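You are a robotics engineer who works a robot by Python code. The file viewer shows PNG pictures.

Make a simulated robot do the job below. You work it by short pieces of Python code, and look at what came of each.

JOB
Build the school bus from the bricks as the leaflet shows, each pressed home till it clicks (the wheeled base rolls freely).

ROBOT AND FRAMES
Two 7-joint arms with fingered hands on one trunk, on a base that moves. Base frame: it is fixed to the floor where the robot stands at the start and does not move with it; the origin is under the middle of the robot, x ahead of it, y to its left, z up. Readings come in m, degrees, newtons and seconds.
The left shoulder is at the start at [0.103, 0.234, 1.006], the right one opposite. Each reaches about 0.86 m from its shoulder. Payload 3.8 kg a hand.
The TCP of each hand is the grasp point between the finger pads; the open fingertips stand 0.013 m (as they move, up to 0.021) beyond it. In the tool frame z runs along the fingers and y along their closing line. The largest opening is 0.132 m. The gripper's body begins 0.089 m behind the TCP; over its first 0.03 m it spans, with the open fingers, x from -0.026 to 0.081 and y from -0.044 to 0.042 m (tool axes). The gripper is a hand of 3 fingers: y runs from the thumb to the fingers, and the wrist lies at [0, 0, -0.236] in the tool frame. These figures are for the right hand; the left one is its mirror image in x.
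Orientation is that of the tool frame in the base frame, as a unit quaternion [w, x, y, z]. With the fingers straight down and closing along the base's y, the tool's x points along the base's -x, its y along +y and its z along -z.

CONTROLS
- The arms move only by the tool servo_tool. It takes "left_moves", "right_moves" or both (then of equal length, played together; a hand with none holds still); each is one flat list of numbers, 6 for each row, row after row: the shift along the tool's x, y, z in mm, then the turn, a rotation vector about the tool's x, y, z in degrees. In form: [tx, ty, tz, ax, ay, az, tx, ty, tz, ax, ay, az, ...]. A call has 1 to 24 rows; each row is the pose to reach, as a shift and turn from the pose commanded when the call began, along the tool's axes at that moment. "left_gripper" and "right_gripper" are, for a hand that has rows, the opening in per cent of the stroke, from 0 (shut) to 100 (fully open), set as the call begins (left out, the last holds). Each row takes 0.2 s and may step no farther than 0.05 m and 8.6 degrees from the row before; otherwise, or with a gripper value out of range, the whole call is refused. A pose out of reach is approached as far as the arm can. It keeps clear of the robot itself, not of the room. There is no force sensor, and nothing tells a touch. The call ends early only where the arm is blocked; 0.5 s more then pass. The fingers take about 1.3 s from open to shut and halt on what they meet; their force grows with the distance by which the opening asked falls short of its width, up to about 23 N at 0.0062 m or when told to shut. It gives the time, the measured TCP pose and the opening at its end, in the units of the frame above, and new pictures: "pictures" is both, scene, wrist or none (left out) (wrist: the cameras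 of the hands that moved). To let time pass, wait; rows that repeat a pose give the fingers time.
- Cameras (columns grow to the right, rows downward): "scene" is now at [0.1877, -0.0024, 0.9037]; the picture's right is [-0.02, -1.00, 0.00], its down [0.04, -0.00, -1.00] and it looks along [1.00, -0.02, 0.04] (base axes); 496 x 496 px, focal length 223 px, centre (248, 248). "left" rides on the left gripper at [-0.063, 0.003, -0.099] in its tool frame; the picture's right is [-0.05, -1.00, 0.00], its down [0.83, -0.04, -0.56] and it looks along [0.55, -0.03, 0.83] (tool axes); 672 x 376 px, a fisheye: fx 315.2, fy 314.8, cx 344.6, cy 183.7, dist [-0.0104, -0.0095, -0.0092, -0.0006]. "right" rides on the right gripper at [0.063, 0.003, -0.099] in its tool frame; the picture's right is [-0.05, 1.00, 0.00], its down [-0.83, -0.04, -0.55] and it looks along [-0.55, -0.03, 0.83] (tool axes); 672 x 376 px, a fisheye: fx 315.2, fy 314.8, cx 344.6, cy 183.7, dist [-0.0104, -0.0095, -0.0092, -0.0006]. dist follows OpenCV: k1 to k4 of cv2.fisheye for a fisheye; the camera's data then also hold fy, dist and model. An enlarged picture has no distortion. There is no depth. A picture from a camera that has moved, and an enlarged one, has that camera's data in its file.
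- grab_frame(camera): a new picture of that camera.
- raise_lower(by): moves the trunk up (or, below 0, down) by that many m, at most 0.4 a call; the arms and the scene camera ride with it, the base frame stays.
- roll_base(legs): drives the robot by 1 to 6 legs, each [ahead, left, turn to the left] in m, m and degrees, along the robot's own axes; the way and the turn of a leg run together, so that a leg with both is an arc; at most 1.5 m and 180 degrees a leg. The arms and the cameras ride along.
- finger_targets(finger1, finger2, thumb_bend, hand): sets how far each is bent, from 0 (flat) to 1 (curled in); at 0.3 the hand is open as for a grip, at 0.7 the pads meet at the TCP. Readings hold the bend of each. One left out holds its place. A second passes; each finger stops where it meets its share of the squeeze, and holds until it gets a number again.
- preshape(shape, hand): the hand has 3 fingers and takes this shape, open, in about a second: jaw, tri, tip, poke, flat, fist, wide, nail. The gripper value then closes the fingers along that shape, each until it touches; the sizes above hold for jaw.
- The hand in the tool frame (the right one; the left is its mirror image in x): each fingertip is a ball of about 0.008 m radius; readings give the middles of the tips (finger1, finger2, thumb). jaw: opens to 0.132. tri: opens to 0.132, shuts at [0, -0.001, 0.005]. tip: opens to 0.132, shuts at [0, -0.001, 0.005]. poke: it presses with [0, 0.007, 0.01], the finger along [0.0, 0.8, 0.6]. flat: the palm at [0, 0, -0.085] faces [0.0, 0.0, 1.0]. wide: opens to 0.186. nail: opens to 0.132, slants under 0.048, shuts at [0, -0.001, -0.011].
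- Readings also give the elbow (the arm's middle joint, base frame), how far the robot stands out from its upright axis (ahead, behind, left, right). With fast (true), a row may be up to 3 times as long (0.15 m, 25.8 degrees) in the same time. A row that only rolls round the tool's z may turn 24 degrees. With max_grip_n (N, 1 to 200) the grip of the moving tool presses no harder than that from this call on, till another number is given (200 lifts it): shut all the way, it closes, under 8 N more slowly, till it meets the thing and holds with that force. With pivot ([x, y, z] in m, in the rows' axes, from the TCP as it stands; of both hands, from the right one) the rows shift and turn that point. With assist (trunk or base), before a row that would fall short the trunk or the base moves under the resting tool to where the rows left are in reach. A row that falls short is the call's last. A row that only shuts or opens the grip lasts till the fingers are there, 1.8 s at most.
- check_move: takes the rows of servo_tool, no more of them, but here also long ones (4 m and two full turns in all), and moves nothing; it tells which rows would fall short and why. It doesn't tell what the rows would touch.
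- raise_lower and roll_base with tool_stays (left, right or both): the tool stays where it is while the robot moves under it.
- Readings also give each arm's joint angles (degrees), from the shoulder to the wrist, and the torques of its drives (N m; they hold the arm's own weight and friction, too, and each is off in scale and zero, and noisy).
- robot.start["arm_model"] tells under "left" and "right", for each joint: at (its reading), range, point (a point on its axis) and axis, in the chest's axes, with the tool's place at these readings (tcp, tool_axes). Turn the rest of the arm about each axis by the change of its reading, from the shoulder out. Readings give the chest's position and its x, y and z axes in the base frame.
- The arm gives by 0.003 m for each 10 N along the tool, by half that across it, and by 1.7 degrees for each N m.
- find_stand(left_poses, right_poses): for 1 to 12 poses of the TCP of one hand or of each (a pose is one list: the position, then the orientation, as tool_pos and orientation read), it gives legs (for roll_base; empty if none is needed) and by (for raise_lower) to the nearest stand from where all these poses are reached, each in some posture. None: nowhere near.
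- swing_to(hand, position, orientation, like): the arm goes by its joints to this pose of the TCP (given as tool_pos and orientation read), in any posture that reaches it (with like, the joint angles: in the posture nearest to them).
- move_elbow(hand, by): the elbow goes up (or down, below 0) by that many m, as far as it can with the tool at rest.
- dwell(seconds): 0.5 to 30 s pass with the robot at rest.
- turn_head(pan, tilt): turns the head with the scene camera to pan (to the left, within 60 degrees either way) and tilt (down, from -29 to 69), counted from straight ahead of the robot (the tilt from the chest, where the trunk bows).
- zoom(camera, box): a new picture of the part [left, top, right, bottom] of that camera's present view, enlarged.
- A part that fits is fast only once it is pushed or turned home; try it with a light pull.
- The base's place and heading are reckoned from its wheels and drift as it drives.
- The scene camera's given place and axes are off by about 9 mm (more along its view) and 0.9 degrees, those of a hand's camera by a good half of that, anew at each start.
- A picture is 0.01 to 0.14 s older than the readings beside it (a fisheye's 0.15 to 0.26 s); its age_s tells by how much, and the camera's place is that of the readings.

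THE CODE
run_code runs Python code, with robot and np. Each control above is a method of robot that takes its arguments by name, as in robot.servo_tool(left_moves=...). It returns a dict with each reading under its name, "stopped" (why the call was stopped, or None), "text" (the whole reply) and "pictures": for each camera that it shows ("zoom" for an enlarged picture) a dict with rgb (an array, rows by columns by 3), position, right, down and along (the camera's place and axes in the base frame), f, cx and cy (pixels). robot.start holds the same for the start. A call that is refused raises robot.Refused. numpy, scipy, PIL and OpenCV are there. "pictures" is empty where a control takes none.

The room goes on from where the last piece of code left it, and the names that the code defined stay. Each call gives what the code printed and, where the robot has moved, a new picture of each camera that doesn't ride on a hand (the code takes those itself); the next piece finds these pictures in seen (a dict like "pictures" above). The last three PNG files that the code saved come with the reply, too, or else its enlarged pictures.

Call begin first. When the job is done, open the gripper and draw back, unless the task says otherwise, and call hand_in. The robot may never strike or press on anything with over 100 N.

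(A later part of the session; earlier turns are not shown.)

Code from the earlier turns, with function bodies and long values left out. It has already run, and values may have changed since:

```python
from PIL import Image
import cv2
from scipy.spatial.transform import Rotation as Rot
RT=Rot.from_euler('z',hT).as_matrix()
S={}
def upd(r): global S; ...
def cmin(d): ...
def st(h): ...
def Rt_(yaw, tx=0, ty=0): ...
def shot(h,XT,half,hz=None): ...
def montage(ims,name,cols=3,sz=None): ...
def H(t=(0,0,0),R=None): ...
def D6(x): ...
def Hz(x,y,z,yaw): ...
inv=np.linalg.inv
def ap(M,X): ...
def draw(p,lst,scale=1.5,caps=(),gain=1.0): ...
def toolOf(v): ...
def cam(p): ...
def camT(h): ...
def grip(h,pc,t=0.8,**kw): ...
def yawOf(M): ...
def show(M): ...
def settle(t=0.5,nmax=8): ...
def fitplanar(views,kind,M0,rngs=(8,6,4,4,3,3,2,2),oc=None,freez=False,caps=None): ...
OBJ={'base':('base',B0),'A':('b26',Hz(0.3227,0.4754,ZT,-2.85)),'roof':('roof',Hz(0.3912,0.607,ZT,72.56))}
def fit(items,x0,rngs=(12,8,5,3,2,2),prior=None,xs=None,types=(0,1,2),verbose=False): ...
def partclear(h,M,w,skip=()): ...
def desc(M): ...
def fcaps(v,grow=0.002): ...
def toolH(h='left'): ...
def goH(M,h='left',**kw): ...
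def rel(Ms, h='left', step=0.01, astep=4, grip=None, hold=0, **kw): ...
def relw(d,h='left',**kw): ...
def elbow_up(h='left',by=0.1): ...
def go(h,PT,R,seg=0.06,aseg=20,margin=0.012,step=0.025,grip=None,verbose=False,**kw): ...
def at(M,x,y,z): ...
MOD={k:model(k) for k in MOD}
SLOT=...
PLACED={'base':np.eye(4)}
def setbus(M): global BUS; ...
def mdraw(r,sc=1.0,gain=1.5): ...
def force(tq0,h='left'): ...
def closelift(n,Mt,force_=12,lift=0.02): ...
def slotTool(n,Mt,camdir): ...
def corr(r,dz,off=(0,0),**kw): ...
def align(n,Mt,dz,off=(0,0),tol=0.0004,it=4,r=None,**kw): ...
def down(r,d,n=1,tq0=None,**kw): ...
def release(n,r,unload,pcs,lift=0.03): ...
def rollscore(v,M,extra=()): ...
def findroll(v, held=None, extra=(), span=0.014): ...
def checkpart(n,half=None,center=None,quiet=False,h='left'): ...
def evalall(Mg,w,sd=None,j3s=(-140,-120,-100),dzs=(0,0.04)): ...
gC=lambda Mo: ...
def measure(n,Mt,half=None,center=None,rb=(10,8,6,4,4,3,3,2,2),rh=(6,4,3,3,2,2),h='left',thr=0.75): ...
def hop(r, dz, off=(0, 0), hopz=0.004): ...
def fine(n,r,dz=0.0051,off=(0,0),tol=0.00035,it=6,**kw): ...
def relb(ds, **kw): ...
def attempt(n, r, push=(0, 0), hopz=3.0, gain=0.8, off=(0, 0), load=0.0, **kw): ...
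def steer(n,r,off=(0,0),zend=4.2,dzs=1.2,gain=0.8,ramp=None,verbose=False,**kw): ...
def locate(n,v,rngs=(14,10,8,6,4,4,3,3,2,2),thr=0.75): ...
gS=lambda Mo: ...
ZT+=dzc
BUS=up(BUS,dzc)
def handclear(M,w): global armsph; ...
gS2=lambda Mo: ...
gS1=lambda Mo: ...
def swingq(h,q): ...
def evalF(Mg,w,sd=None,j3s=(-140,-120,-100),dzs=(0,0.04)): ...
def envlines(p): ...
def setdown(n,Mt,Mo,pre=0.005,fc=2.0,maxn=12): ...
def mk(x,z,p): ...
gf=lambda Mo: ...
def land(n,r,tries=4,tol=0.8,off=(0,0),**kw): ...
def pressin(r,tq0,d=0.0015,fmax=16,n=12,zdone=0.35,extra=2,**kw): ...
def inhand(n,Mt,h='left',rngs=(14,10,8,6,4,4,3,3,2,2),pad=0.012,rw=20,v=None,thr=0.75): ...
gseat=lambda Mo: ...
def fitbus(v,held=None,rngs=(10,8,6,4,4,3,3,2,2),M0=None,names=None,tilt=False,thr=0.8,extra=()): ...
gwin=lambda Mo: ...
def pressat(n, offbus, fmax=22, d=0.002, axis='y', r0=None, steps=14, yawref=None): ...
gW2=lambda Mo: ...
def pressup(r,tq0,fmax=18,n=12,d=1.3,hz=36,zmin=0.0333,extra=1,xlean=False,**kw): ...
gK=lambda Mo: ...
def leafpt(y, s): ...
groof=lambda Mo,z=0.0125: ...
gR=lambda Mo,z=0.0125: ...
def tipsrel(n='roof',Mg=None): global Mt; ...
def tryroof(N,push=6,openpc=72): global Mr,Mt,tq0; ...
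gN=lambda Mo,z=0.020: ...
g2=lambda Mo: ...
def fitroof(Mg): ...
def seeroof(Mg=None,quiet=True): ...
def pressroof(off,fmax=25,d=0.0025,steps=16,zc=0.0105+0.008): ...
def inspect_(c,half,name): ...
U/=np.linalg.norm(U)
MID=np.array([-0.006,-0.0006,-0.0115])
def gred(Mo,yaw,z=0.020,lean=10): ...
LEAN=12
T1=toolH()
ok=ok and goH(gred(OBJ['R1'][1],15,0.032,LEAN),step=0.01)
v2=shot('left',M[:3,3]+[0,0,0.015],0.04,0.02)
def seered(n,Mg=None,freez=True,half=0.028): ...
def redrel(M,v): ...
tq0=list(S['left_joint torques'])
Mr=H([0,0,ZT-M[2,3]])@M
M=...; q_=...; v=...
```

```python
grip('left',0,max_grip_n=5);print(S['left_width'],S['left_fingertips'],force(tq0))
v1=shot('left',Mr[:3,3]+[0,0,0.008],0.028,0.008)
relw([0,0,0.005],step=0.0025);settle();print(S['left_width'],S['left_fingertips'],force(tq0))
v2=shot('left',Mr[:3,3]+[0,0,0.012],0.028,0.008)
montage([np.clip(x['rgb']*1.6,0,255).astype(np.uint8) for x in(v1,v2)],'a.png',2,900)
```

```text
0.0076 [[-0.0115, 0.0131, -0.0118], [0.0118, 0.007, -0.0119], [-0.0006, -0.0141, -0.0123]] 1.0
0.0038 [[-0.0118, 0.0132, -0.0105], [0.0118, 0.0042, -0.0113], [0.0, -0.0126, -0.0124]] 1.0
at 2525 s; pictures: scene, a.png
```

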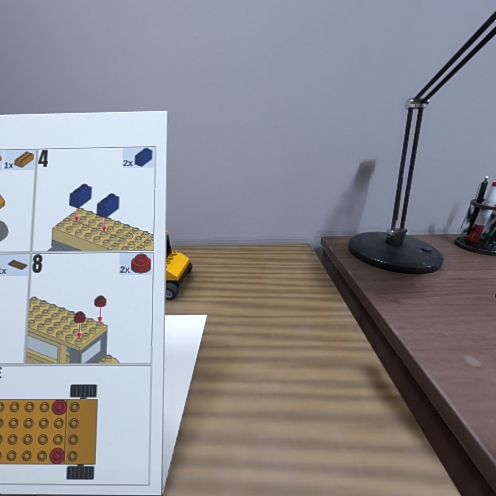

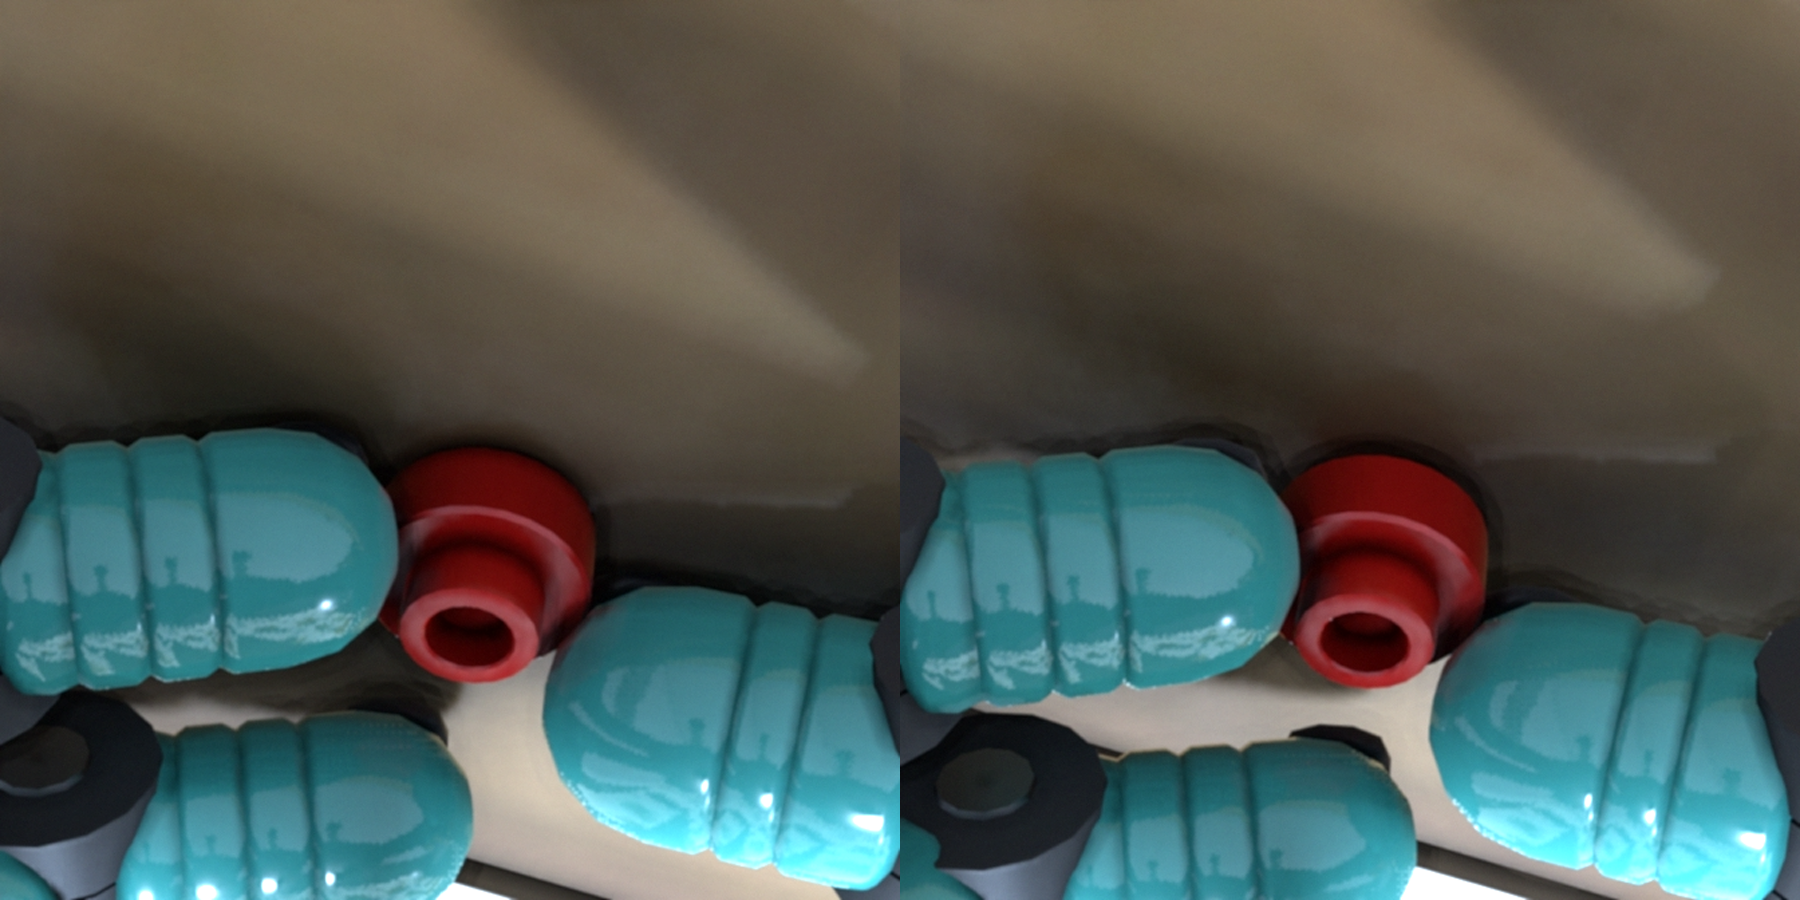

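```python
relw([0,0,0.004],step=0.002);upd(robot.dwell(seconds=5));settle();print(S['left_width'],S['left_fingertips'],force(tq0))
Mg=Hz(*(ap(toolH(),MID[None])[0]-[0,0,0.0105]),0)
v=shot('left',Mg[:3,3]+[0,0,0.006],0.022,0.008)
Image.fromarray(cv2.resize(np.clip(v['rgb']*1.6,0,255).astype(np.uint8),None,fx=1.6,fy=1.6,interpolation=cv2.INTER_CUBIC)).save('a.png');print(v['f'])
```

```text
0.0038 [[-0.0118, 0.0132, -0.0105], [0.0118, 0.0042, -0.0113], [0.0, -0.0126, -0.0124]] 0.3
1605.2
at 2532 s; pictures: scene, a.png
```

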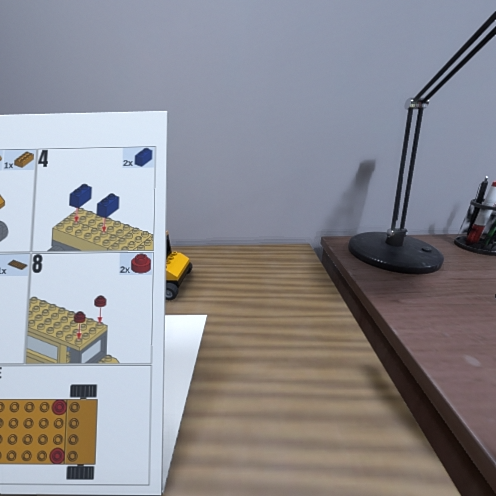

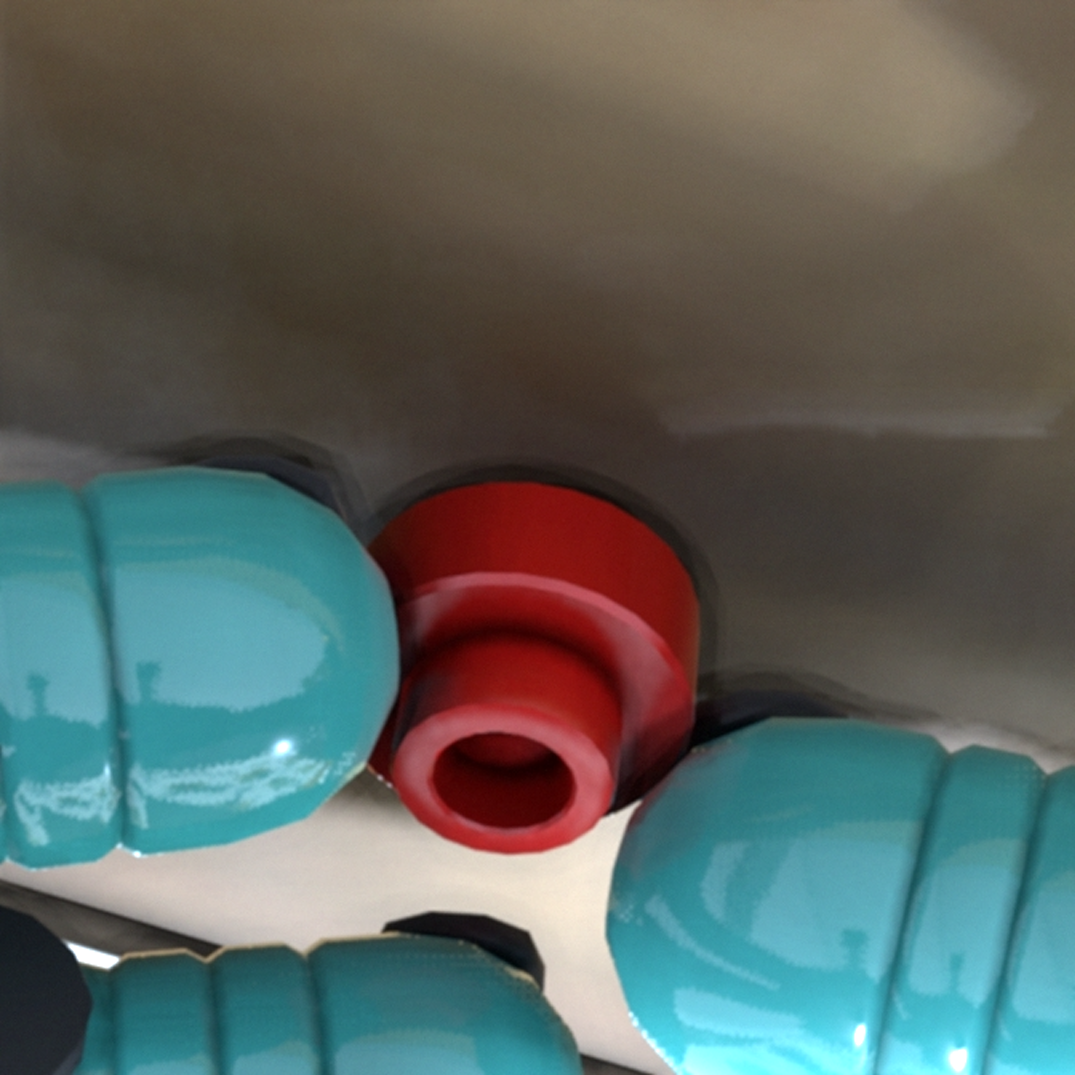

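```python
def redmodel(rb=0.0076,hb=0.0064):
    m=dict(MOD['red']);X=[];T=[];ty=[]
    for r_,z,n_,t in[(rb,0.0,48,0),(rb,hb,48,0),(0.00463,hb+0.0041,36,1),(0.0029,hb+0.0041,28,2)]:
        a=np.arange(n_)*2*np.pi/n_;X.append(np.c_[r_*np.cos(a),r_*np.sin(a),np.full(n_,z)]);T.append(np.c_[-np.sin(a),np.cos(a),0*a]);ty+=[t]*n_
    m['X']=np.vstack(X);m['T']=np.vstack(T);m['ty']=np.array(ty);cy=np.array(MOD['red0']['cyl'],float).copy();cy[np.isclose(cy,0.0078,atol=3e-4)]=rb-1e-4;m['cyl']=cy;return m
MOD.setdefault('red0',MOD['red']);print(MOD['red0']['cyl'],MOD['red0']['ty'][::8])
def redmask(v):
    im=v['rgb'].astype(float);teal=(im[...,1]>im[...,0]*1.5+8)&(im[...,2]>im[...,0]*1.5+8)
    v['mask']=cv2.dilate(teal.astype(np.uint8),np.ones((7,7),np.uint8))>0;return v
def fitred(v,M0,rw=2,x0=None,rngs=(20,14,10,6,4,3,3),wray=0,m=None):
    # M0: camera<-part ; 5 dof, optional prior along the view ray
    ray=M0[:3,:3].T@(M0[:3,3]/np.linalg.norm(M0[:3,3]));piv=H([0,0,0.005])
    fn=lambda x:M0@piv@D6(np.r_[x,0])@inv(piv)
    x,q=fit([(v,m or MOD['red'],fn,None,())],np.zeros(5) if x0 is None else x0,rngs=rngs,prior=lambda x:np.r_[x[3:]*rw,wray*(x[:3]@ray)],xs=[.001]*3+[.01]*2)
    return fn(x),x,q[0]
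redmask(v)
for rb in(0.0075,0.0076,0.0077,0.0078):
    m=redmodel(rb);bst=None
    for d in[(0,0,0),(.001,0,0),(-.001,0,0),(0,.001,0),(0,-.001,0)]:
        Mc,x,q_=fitred(v,inv(cam(v))@Mg@H(d),m=m)
        if bst is None or q_[0]>bst[1][0]: bst=(Mc,q_)
    Mw=cam(v)@bst[0];print(rb,bst[1],show(Mw),(ap(inv(Mw)@toolOf(v),np.array(S['left_fingertips']))*1000).round(1).tolist())
    if rb==0.0076: im=draw(v,[(m,bst[0])],1.6,gain=1.6)
Image.fromarray(im).save('a.png')
```

```text
[[0.     0.     0.     0.0064 0.0078]
 [0.     0.     0.0064 0.0105 0.0046]] [0 0 0 0 0 0 0 0 1 1 2 2]
0.0075 (90, 114) xyz [0.2643 0.6089 0.7876] yaw -0.00 tilt(zaxis) [-0.51 -0.76] [[1.5, 14.1, 9.2], [-18.3, -0.8, 13.7], [-2.7, -13.9, 11.1]]
0.0076 (80, 114) xyz [0.2639 0.6088 0.7872] yaw -0.01 tilt(zaxis) [-1.24 -0.54] [[2.0, 14.2, 9.6], [-17.8, -0.7, 14.3], [-2.2, -13.8, 11.4]]
0.0077 (75, 114) xyz [0.2636 0.6088 0.7868] yaw -0.01 tilt(zaxis) [-1.82 -0.51] [[2.5, 14.3, 10.0], [-17.3, -0.7, 14.9], [-1.7, -13.8, 11.8]]
0.0078 (81, 116) xyz [0.2631 0.6087 0.7867] yaw 0.00 tilt(zaxis) [ 0.75 -0.48] [[2.5, 14.3, 10.2], [-17.5, -0.6, 14.2], [-1.8, -13.7, 11.8]]
at 2532 s; pictures: a.png
```

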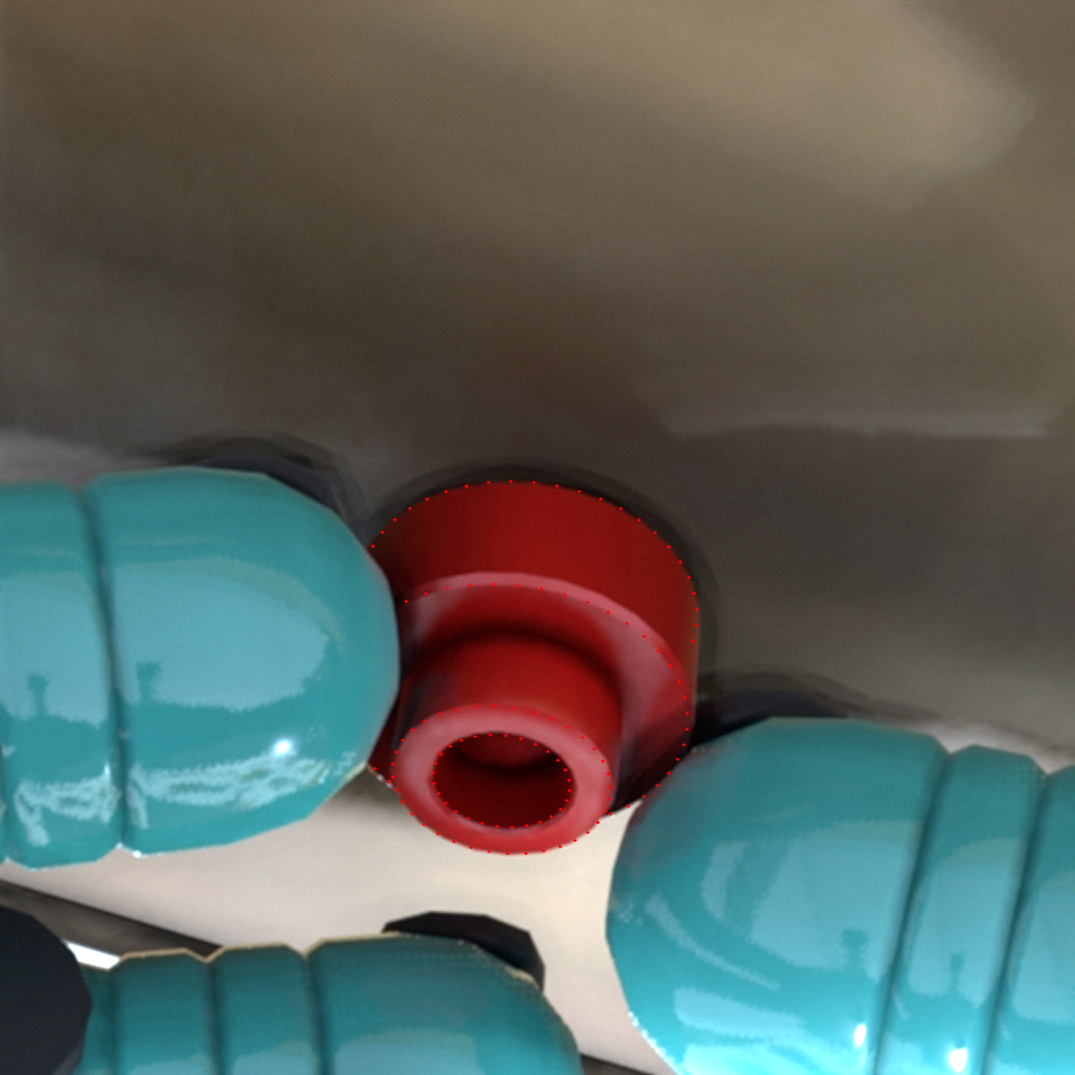

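```python
MOD['red']=redmodel(0.00755)
def redin(Mt,wray=3000,show_=True):
    v=redmask(shot('left',(toolH()@Mt)[:3,3]+[0,0,0.006],0.022,0.008));M0=inv(camT('left'))@Mt;bst=None
    for d in[(0,0,0),(.001,0,0),(-.001,0,0),(0,.001,0),(0,-.001,0)]:
        Mc,x,q_=fitred(v,M0,x0=np.r_[d,0,0],rngs=(10,6,4,3,3),wray=wray)
        if bst is None or q_[0]>bst[2][0]: bst=(Mc,x,q_)
        if bst[2][0]/bst[2][1]>0.7: break
    Mt2=camT('left')@bst[0]
    if show_: print('red in hand',bst[2],'d',(bst[1][:3]*1000).round(2),np.degrees(bst[1][3:]).round(1),show(toolH()@Mt2),S['left_fingertips'])
    return Mt2,v,bst[2]
Mc,x,q_=fitred(v,inv(cam(v))@Mg);Mt=camT('left')@Mc;Mt,v,q_=redin(Mt,0);Mt0=Mt.copy()
def toolfor(P,yaw):
    # tool pose with the held lamp upright at P, hand at about this yaw
    T=gred(np.eye(4),yaw,0,LEAN);Mo=T@Mt;zc=Mo[:3,2];ax=np.cross(zc,[0,0,1]);T=H(R=Rot.from_rotvec(ax).as_matrix())@T
    T[:3,3]+=np.array(P)-(T@Mt)[:3,3];return T
PS=ap(BUS,SLOT['R2'][None,:3,3])[0];Ts=toolfor(PS,-27);print(desc(Ts),evalF(Ts,0.06))
ok=goH(toolfor([0.30,0.59,0.80],5),step=0.006,astep=2) and goH(toolfor([0.33,0.56,0.80],-27),step=0.006,astep=2);settle();st('left')
Mt,v,q_=redin(Mt)
Image.fromarray(draw(v,[(MOD['red'],inv(camT('left'))@Mt)],1.3,gain=1.6)).save('a.png')
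```

```text
red in hand (85, 114) d [-0.06  0.03 -0.09] [0.2 0.1] xyz [0.2639 0.6085 0.7875] yaw -0.09 tilt(zaxis) [-0.44 -1.08] [[-0.0118, 0.0132, -0.0105], [0.0118, 0.0042, -0.0113], [0.0, -0.0126, -0.0124]]
p [0.3204 0.3297 0.876 ] z [-0.13  0.16 -0.98] cam side [ 0.88 -0.44 -0.19] [(-140, (0.063, 'back'), [126, 56, -140, 86, 130, -60, 111]), (-120, (0.063, 'back'), [116, 63, -120, 87, 115, -70, 118]), (-100, (0.063, 'back'), [103, 66, -100, 87, 105, -80, 122])]
left T [0.323  0.5631 0.8029] z [-0.132  0.16  -0.978] yaw -27.6 elb [0.134 0.616 1.211] w 0.0038 q [99.6, 86.1, -119.4, 84.7, 106.4, -62.2, 94.9] ('leaf', 0.052)
red in hand (84, 115) d [-0.19 -0.09 -0.27] [-0.1  1. ] xyz [0.3297 0.5587 0.8023] yaw -42.24 tilt(zaxis) [ 0.74 -0.54] [[-0.0118, 0.0132, -0.0105], [0.0118, 0.0042, -0.0113], [0.0, -0.0126, -0.0124]]
at 2540 s; pictures: scene, a.png
```

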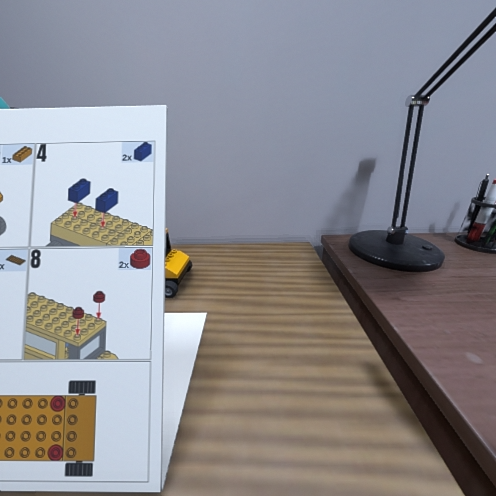

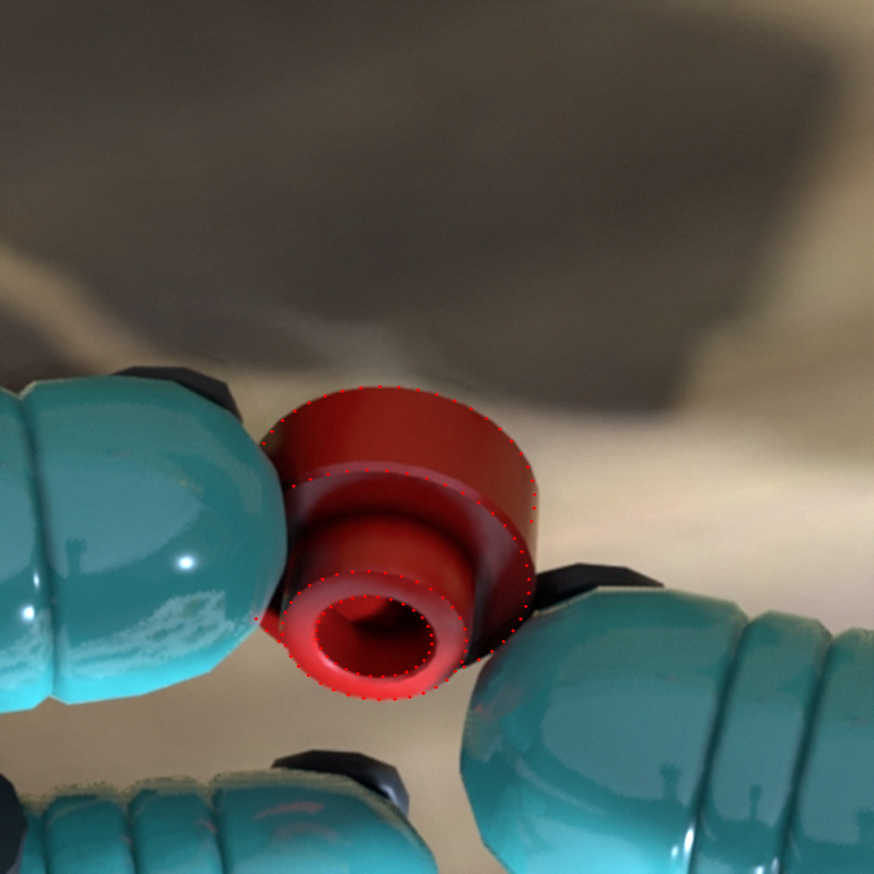

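```python
import inspect,time
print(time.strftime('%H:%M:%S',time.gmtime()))
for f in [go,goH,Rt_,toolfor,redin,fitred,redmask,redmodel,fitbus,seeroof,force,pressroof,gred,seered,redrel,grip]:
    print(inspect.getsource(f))
print(Mt,BUS)
st()
```

```text
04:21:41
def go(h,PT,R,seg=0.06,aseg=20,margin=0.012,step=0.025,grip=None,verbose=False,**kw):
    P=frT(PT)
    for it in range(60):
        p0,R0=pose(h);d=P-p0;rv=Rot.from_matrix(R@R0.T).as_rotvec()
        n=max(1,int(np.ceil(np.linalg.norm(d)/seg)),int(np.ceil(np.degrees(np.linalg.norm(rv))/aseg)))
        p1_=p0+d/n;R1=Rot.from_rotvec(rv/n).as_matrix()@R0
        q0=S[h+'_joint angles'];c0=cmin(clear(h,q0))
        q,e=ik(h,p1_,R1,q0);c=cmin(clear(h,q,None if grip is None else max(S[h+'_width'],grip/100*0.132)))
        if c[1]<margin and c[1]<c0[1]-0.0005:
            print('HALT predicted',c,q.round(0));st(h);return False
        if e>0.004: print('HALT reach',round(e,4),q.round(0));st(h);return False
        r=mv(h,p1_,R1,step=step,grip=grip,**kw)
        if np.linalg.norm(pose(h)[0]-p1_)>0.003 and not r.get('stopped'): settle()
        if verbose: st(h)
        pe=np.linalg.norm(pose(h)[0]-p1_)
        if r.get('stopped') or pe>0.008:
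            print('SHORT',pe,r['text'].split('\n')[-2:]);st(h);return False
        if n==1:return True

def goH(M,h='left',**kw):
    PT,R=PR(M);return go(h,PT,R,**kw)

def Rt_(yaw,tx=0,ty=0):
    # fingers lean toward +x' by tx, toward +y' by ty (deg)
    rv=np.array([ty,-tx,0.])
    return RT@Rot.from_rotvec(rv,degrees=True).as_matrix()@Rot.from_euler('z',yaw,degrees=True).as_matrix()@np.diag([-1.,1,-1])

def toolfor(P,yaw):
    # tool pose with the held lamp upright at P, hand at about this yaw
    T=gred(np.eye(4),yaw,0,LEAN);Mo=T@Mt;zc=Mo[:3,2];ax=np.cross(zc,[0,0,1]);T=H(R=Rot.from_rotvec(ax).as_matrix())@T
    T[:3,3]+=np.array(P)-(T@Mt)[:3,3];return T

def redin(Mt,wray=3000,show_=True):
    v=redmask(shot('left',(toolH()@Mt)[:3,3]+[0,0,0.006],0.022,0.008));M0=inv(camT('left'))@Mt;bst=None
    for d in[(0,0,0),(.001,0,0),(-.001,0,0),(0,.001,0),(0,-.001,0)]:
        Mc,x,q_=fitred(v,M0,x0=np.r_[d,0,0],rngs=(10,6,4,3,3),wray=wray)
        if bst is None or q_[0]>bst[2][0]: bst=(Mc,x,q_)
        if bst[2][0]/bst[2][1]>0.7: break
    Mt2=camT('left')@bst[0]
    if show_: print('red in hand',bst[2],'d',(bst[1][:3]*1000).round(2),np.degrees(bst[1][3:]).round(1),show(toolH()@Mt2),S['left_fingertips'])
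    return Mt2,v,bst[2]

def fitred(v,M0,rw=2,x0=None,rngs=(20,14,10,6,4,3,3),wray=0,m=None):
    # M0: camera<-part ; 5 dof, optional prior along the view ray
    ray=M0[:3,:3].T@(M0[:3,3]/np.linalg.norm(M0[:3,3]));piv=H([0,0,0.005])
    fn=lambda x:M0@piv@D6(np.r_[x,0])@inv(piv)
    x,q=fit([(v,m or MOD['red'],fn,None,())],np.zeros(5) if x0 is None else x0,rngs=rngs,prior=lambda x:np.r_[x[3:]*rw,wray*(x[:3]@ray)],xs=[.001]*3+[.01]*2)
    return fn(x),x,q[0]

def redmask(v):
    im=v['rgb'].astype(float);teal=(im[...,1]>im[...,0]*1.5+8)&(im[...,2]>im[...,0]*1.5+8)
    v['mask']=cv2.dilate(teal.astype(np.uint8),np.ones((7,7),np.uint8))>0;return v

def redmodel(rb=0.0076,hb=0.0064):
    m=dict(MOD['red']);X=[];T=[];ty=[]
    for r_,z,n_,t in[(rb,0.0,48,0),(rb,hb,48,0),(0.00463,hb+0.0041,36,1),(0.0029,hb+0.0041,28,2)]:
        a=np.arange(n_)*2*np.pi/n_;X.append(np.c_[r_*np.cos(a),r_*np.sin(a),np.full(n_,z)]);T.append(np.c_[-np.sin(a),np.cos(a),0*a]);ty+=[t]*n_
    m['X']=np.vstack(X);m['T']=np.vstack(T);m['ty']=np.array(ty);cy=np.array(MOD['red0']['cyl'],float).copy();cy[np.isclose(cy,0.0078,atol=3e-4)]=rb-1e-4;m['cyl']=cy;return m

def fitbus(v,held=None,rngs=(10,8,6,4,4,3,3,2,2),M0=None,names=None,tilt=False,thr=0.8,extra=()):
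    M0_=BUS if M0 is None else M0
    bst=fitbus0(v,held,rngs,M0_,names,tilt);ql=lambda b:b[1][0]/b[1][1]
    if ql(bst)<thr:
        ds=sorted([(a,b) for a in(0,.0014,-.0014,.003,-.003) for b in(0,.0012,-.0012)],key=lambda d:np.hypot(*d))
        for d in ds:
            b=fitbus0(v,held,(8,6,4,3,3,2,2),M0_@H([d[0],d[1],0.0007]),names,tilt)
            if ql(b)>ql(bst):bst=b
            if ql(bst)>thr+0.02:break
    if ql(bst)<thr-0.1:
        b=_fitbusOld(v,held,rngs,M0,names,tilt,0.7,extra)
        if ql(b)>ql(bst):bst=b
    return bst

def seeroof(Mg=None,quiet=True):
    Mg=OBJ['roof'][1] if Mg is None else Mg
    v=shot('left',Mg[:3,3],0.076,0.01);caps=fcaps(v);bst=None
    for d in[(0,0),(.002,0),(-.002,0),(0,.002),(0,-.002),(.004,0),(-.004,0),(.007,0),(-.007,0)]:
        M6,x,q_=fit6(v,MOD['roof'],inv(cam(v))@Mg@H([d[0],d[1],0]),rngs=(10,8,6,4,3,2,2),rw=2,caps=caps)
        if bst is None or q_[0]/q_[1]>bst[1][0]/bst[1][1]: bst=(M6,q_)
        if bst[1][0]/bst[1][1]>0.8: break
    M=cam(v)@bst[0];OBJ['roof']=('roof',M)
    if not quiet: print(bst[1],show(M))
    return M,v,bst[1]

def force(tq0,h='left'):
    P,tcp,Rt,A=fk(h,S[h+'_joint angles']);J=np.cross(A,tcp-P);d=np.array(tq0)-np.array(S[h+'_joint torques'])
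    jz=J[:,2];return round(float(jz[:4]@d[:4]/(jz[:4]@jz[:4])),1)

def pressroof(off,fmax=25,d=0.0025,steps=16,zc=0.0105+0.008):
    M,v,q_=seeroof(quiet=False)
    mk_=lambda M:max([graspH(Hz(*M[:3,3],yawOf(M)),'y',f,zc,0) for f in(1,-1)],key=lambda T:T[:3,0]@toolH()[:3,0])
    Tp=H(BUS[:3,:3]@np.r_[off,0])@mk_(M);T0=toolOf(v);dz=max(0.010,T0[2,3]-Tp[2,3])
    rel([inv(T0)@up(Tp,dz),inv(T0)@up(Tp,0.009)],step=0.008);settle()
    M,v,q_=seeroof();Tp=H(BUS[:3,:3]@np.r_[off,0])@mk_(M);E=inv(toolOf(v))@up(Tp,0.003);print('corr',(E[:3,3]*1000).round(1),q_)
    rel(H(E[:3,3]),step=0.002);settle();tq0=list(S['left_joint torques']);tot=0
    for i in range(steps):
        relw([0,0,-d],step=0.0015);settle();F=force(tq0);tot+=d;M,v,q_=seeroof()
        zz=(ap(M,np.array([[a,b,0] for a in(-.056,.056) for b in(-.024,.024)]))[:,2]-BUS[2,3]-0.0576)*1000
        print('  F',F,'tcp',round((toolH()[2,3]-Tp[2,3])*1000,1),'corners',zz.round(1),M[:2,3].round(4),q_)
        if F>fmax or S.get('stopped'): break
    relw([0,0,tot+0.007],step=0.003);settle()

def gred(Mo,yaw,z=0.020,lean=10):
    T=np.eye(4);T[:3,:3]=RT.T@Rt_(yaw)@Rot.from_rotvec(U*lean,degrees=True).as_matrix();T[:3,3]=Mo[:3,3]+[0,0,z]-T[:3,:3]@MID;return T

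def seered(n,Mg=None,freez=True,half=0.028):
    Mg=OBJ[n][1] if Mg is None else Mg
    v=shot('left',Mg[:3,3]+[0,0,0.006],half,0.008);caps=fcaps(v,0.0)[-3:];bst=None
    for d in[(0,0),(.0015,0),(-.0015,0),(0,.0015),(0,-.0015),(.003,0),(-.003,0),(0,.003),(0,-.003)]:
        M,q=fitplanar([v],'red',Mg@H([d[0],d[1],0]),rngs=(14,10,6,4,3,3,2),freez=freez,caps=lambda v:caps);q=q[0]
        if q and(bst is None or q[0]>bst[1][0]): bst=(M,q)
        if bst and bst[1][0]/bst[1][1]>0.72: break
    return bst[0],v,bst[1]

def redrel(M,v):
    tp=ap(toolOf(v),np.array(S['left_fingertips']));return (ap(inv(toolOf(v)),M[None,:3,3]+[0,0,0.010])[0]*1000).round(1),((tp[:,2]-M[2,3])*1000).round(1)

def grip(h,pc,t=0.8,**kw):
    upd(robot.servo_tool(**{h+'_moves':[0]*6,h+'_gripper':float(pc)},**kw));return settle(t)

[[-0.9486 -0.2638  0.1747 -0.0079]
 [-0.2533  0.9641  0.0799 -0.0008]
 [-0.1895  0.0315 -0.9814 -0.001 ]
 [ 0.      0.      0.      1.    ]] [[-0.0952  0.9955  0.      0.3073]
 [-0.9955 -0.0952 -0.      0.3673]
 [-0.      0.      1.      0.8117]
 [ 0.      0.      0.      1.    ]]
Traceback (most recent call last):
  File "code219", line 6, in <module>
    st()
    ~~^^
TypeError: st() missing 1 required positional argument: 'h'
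at 2540 s; pictures: none, as the robot has not moved
```

```python
st('left')
Mt2,v,q=redin(Mt)
print(OBJ.keys(),PLACED,LEAN,U,MID)
```

```text
left T [0.323  0.5631 0.8029] z [-0.132  0.16  -0.978] yaw -27.6 elb [0.134 0.616 1.211] w 0.0038 q [99.6, 86.1, -119.4, 84.7, 106.4, -62.2, 94.9] ('leaf', 0.052)
red in hand (84, 115) d [-0.02 -0.02  0.03] [0.2 0.2] xyz [0.3297 0.5587 0.8023] yaw -42.24 tilt(zaxis) [ 0.73 -0.78] [[-0.0118, 0.0132, -0.0105], [0.0118, 0.0042, -0.0113], [0.0, -0.0126, -0.0124]]
dict_keys(['base', 'A', 'roof', 'W1', 'K', 'W2', 'S1', 'S2', 'B', 'R1', 'R2', 'slope', 'C']) {'base': array([[1., 0., 0., 0.],
       [0., 1., 0., 0.],
       [0., 0., 1., 0.],
       [0., 0., 0., 1.]]), 'B': array([[ 1.   , -0.   ,  0.   , -0.032],
       [ 0.   ,  1.   ,  0.   , -0.016],
       [ 0.   ,  0.   ,  1.   ,  0.   ],
       [ 0.   ,  0.   ,  0.   ,  1.   ]]), 'A': array([[ 1.   , -0.   ,  0.   , -0.032],
       [ 0.   ,  1.   ,  0.   ,  0.016],
       [ 0.   ,  0.   ,  1.   ,  0.   ],
       [ 0.   ,  0.   ,  0.   ,  1.   ]]), 'C': array([[-0.   ,  1.   ,  0.   ,  0.032],
       [-1.   , -0.   ,  0.   ,  0.   ],
       [ 0.   ,  0.   ,  1.   ,  0.   ],
       [ 0.   ,  0.   ,  0.   ,  1.   ]]), 'slope': array([[ 0.   , -1.   ,  0.   ,  0.064],
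       [ 1.   ,  0.   ,  0.   ,  0.   ],
       [ 0.   ,  0.   ,  1.   ,  0.   ],
       [ 0.   ,  0.   ,  0.   ,  1.   ]]), 'S1': array([[ 0.    , -1.    ,  0.    , -0.056 ],
       [ 1.    ,  0.    ,  0.    ,  0.    ],
       [ 0.    ,  0.    ,  1.    ,  0.0192],
       [ 0.    ,  0.    ,  0.    ,  1.    ]]), 'S2': array([[ 0.    , -1.    ,  0.    , -0.008 ],
       [ 1.    ,  0.    ,  0.    ,  0.    ],
       [ 0.    ,  0.    ,  1.    ,  0.0192],
       [ 0.    ,  0.    ,  0.    ,  1.    ]]), 'W2': array([[ 1.    , -0.    ,  0.    , -0.032 ],
       [-0.    ,  1.    ,  0.    ,  0.024 ],
       [ 0.    ,  0.    ,  1.    ,  0.0192],
       [ 0.    ,  0.    ,  0.    ,  1.    ]]), 'W1': array([[-1.    , -0.    ,  0.    , -0.032 ],
       [ 0.    , -1.    ,  0.    , -0.024 ],
       [ 0.    ,  0.    ,  1.    ,  0.0192],
       [ 0.    ,  0.    ,  0.    ,  1.    ]]), 'K': array([[ 0.    , -1.    ,  0.    ,  0.04  ],
       [ 1.    ,  0.    ,  0.    , -0.    ],
       [ 0.    ,  0.    ,  1.    ,  0.0192],
       [ 0.    ,  0.    ,  0.    ,  1.    ]]), 'roof': array([[ 1.    ,  0.    ,  0.    , -0.016 ],
       [ 0.    ,  1.    ,  0.    ,  0.    ],
       [ 0.    ,  0.    ,  1.    ,  0.0576],
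       [ 0.    ,  0.    ,  0.    ,  1.    ]])} 12 [-0.4789  0.8779  0.    ] [-0.006  -0.0006 -0.0115]
at 2540 s; pictures: 4403_zoom.png
```

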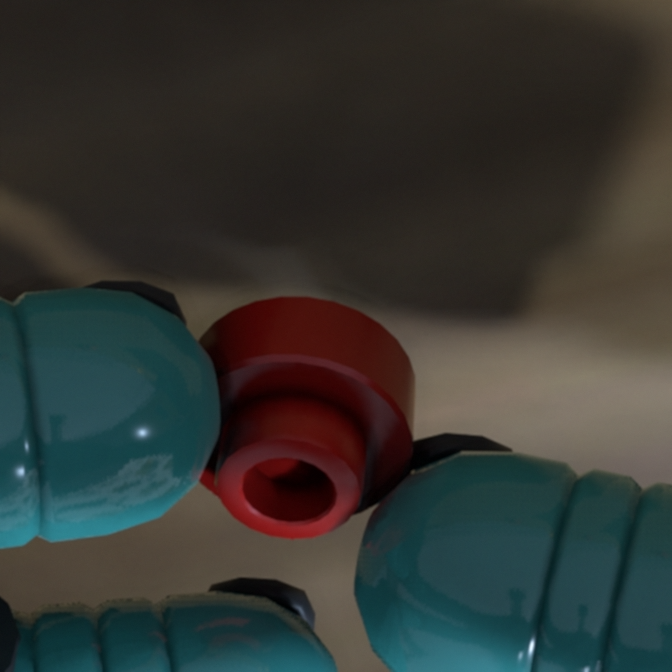

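```python
Mt=Mt2
SLOT['R1'],SLOT['R2']=SLOT['R2'].copy(),SLOT['R1'].copy()
print(SLOT['R1'][:3,3],SLOT['R2'][:3,3])
PS=ap(BUS,SLOT['R1'][None,:3,3])[0];print(PS)
ok=goH(toolfor([0.33,0.53,0.86],-27),step=0.006,astep=2);print(ok)
ok=goH(toolfor([0.33,0.49,0.900],-27),step=0.006,astep=2);print(ok);settle()
st('left');Mt2,v,q=redin(Mt)
```

```text
[0.04  0.024 0.064] [ 0.04  -0.024  0.064]
[0.3274 0.3252 0.8757]
True
True
left T [0.325  0.4935 0.902 ] z [-0.116  0.144 -0.983] yaw -27.5 elb [0.127 0.614 1.252] w 0.0035 q [110.3, 87.2, -113.9, 91.7, 106.0, -75.5, 103.8] ('back', 0.065)
red in hand (79, 116) d [ 0.01 -0.4  -0.3 ] [ 2.6 -0.5] xyz [0.3316 0.4889 0.9013] yaw -42.22 tilt(zaxis) [-2.28 -1.43] [[-0.0122, 0.012, -0.0101], [0.0118, 0.0042, -0.0113], [0.0, -0.0133, -0.0113]]
at 2548 s; pictures: scene, 4411_zoom.png
```

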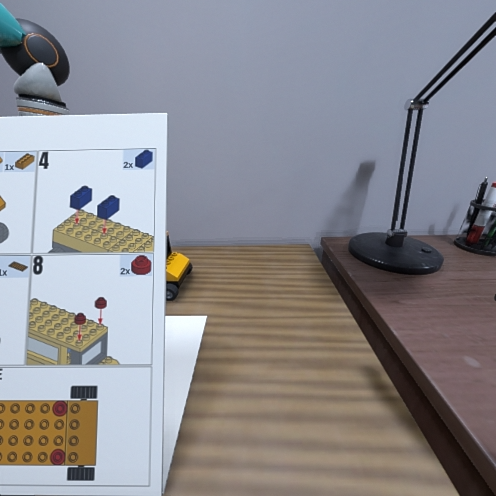

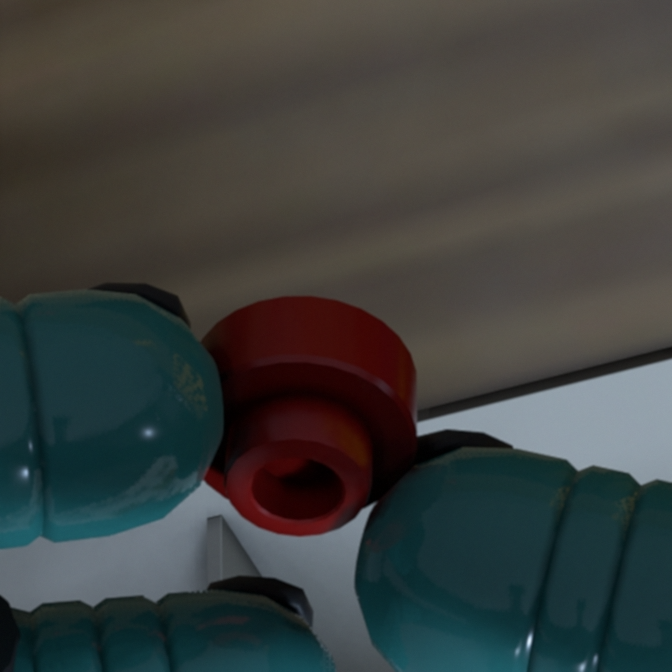

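```python
Mt=Mt2
ok=goH(toolfor([PS[0]+0.003,PS[1]+0.03,0.896],-27),step=0.006,astep=2);print(ok)
ok=goH(toolfor([PS[0],PS[1],0.893],-27),step=0.005,astep=2);print(ok);settle()
st('left');Mt2,v,q=redin(Mt)
def lampmeas(n,Mt,half=0.045,thr=0.66):
    Mt2,vh,qh=redin(Mt,show_=False)
    v=redmask(shot('left',ap(BUS,SLOT[n][None,:3,3]*[0.8,0.6,1])[0],half,0.016))
    Mh=inv(camT('left'))@Mt2
    Mb,qb=fitbus(v,(MOD['red'],Mh),thr=thr)
    Mo=toolOf(v)@Mt2;Lb=inv(Mb)@Mo;e=(Lb[:3,3]-SLOT[n][:3,3])
    print(n,'err mm',(e*1000).round(2),'tilt',np.degrees(Lb[:2,2]).round(1),'slip',((inv(Mt)@Mt2)[:3,3]*1000).round(2),qh,'| bus',Mb[:3,3].round(4),round(yawOf(Mb),2),qb)
    setbus(Hz(Mb[0,3],Mb[1,3],BUS[2,3],yawOf(Mb)))
    return dict(v=v,vh=vh,Mt=Mt2,Mb=Mb,e=e,Mh=Mh,n=n,Lb=Lb)
r=lampmeas('R1',Mt2)
montage([np.clip(r['v']['rgb']*1.4,0,255).astype(np.uint8),mdraw(r,1.4,1.4)],'a.png',2,940)
```

```text
True
True
left T [0.3207 0.3294 0.8942] z [-0.154  0.119 -0.981] yaw -27.5 elb [0.179 0.512 1.243] w 0.0036 q [110.2, 66.3, -110.1, 86.1, 113.0, -75.3, 117.4] ('back', 0.061)
red in hand (51, 110) d [-0.96  0.01  0.66] [-4.2  2.3] xyz [0.3261 0.3254 0.8941] yaw -42.29 tilt(zaxis) [4.44 1.55] [[-0.0119, 0.0137, -0.01], [0.013, 0.0045, -0.0125], [-0.0003, -0.0126, -0.0109]]
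R1 err mm [ 0.07 -2.52 17.42] tilt [-5.9  2.7] slip [ 0.16 -0.31  0.64] (53, 109) | bus [0.3076 0.367  0.8122] -95.42 (498, 733)
at 2558 s; pictures: scene, a.png
```

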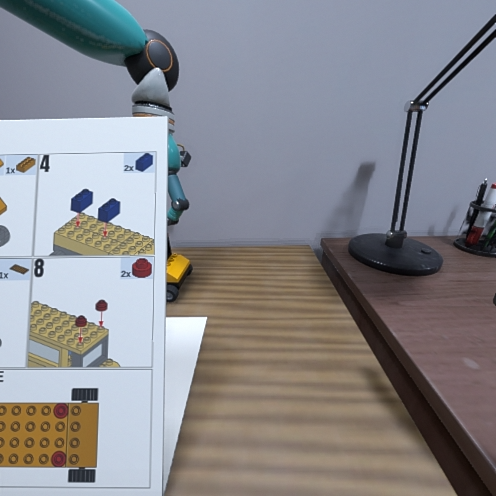

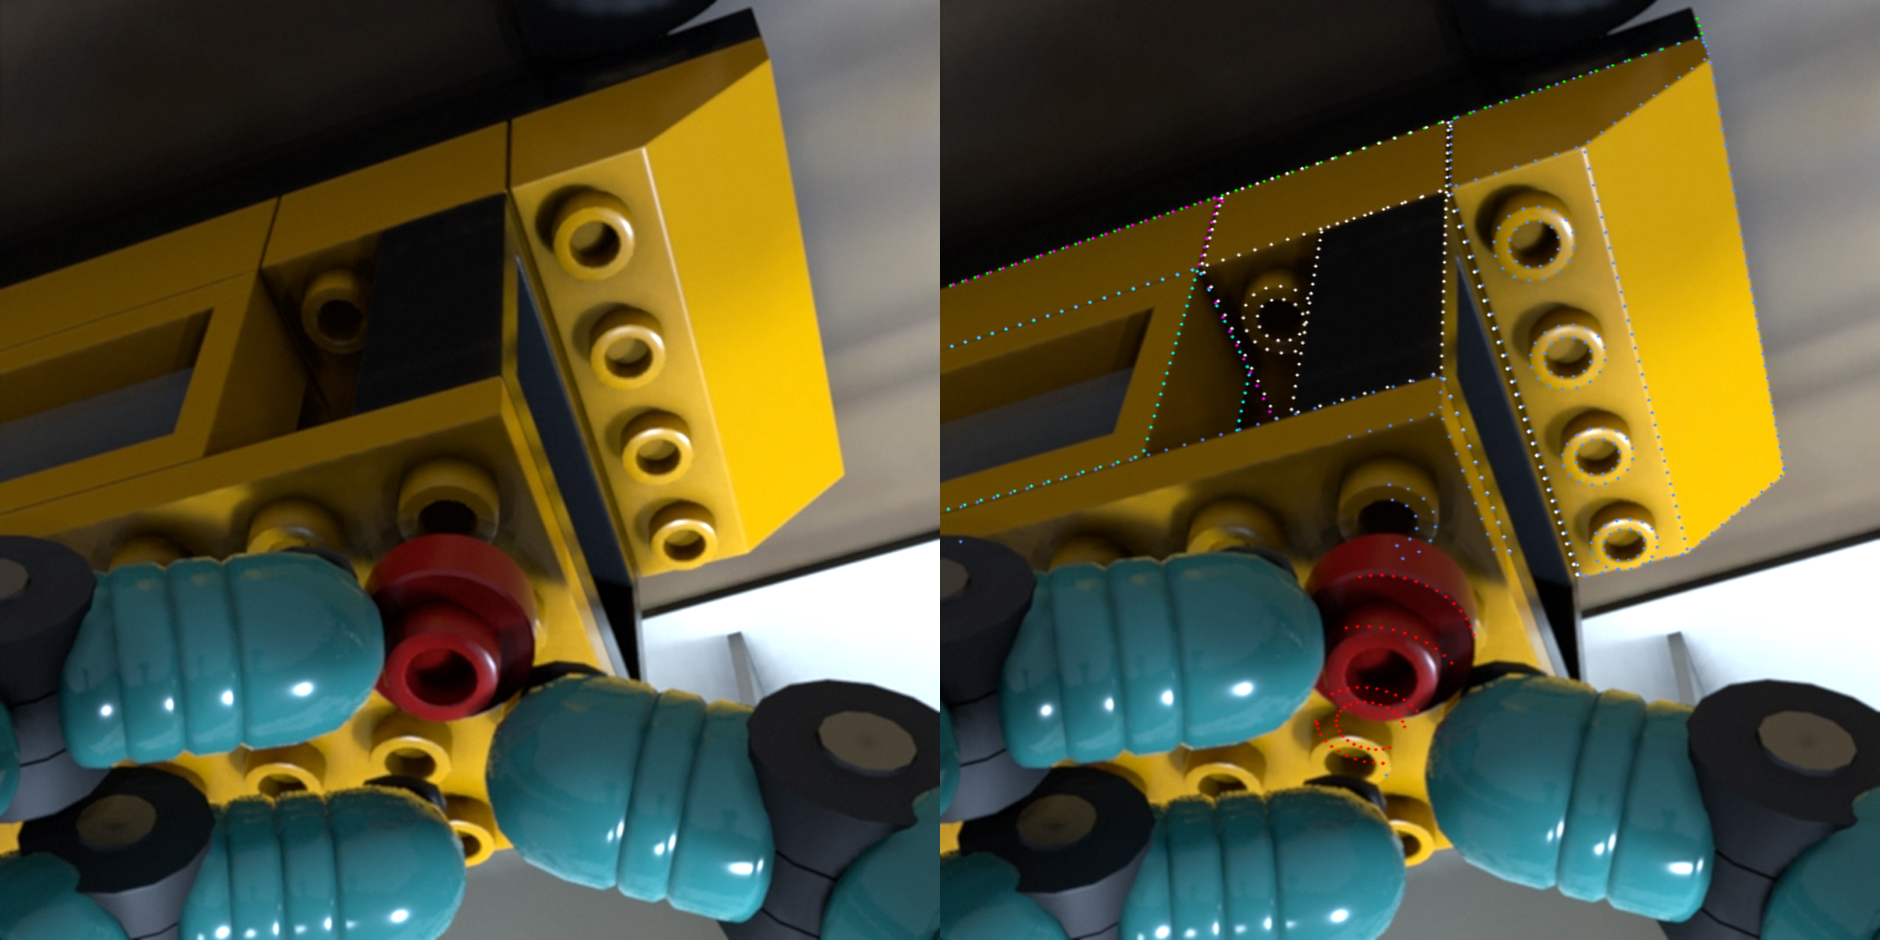

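```python
vh=r['vh'];M0=inv(camT('left'))@Mt
res=[]
for d in[(0,0,0),(.001,0,0),(-.001,0,0),(0,.001,0),(0,-.001,0),(.002,0,0),(-.002,0,0),(0,.002,0),(0,-.002,0),(.003,0,0),(-.003,0,0)]:
    Mc,x,q_=fitred(vh,M0,x0=np.r_[d,0,0],rngs=(20,14,10,6,4,3,3),wray=3000);res.append((q_[0],Mc));print(d,(x[:3]*1000).round(2),np.degrees(x[3:]).round(1),q_)
Mc=max(res,key=lambda a:a[0])[1]
montage([draw(vh,[(MOD['red'],M0)],1.3,gain=1.6),draw(vh,[(MOD['red'],Mc)],1.3,gain=1.6)],'a.png',2)
```

```text
(0, 0, 0) [ 0.61 -0.05 -0.57] [ 0.3 -5.9] (49, 117)
(0.001, 0, 0) [ 1.13  0.08 -0.97] [ 5.4 -3.4] (50, 115)
(-0.001, 0, 0) [-0.86  0.1   0.81] [-5.   2.9] (46, 111)
(0, 0.001, 0) [ 0.58  0.65 -0.56] [-2.6 -8.5] (49, 115)
(0, -0.001, 0) [ 0.67 -0.67 -0.31] [ 1.7 -3.1] (45, 116)
(0.002, 0, 0) [ 1.69  0.62 -0.75] [-3.7  9.2] (73, 124)
(-0.002, 0, 0) [-0.88 -0.11  0.62] [  3.  -13.4] (40, 109)
(0, 0.002, 0) [-0.68  2.7   0.04] [2.4 7.8] (41, 102)
(0, -0.002, 0) [ 0.08 -1.7   0.08] [ 8.  -4.9] (42, 108)
(0.003, 0, 0) [ 1.66  0.62 -0.78] [-3.6  9.2] (74, 123)
(-0.003, 0, 0) [-1.02  0.05  1.19] [ -2.1 -10.7] (33, 107)
at 2558 s; pictures: a.png
```

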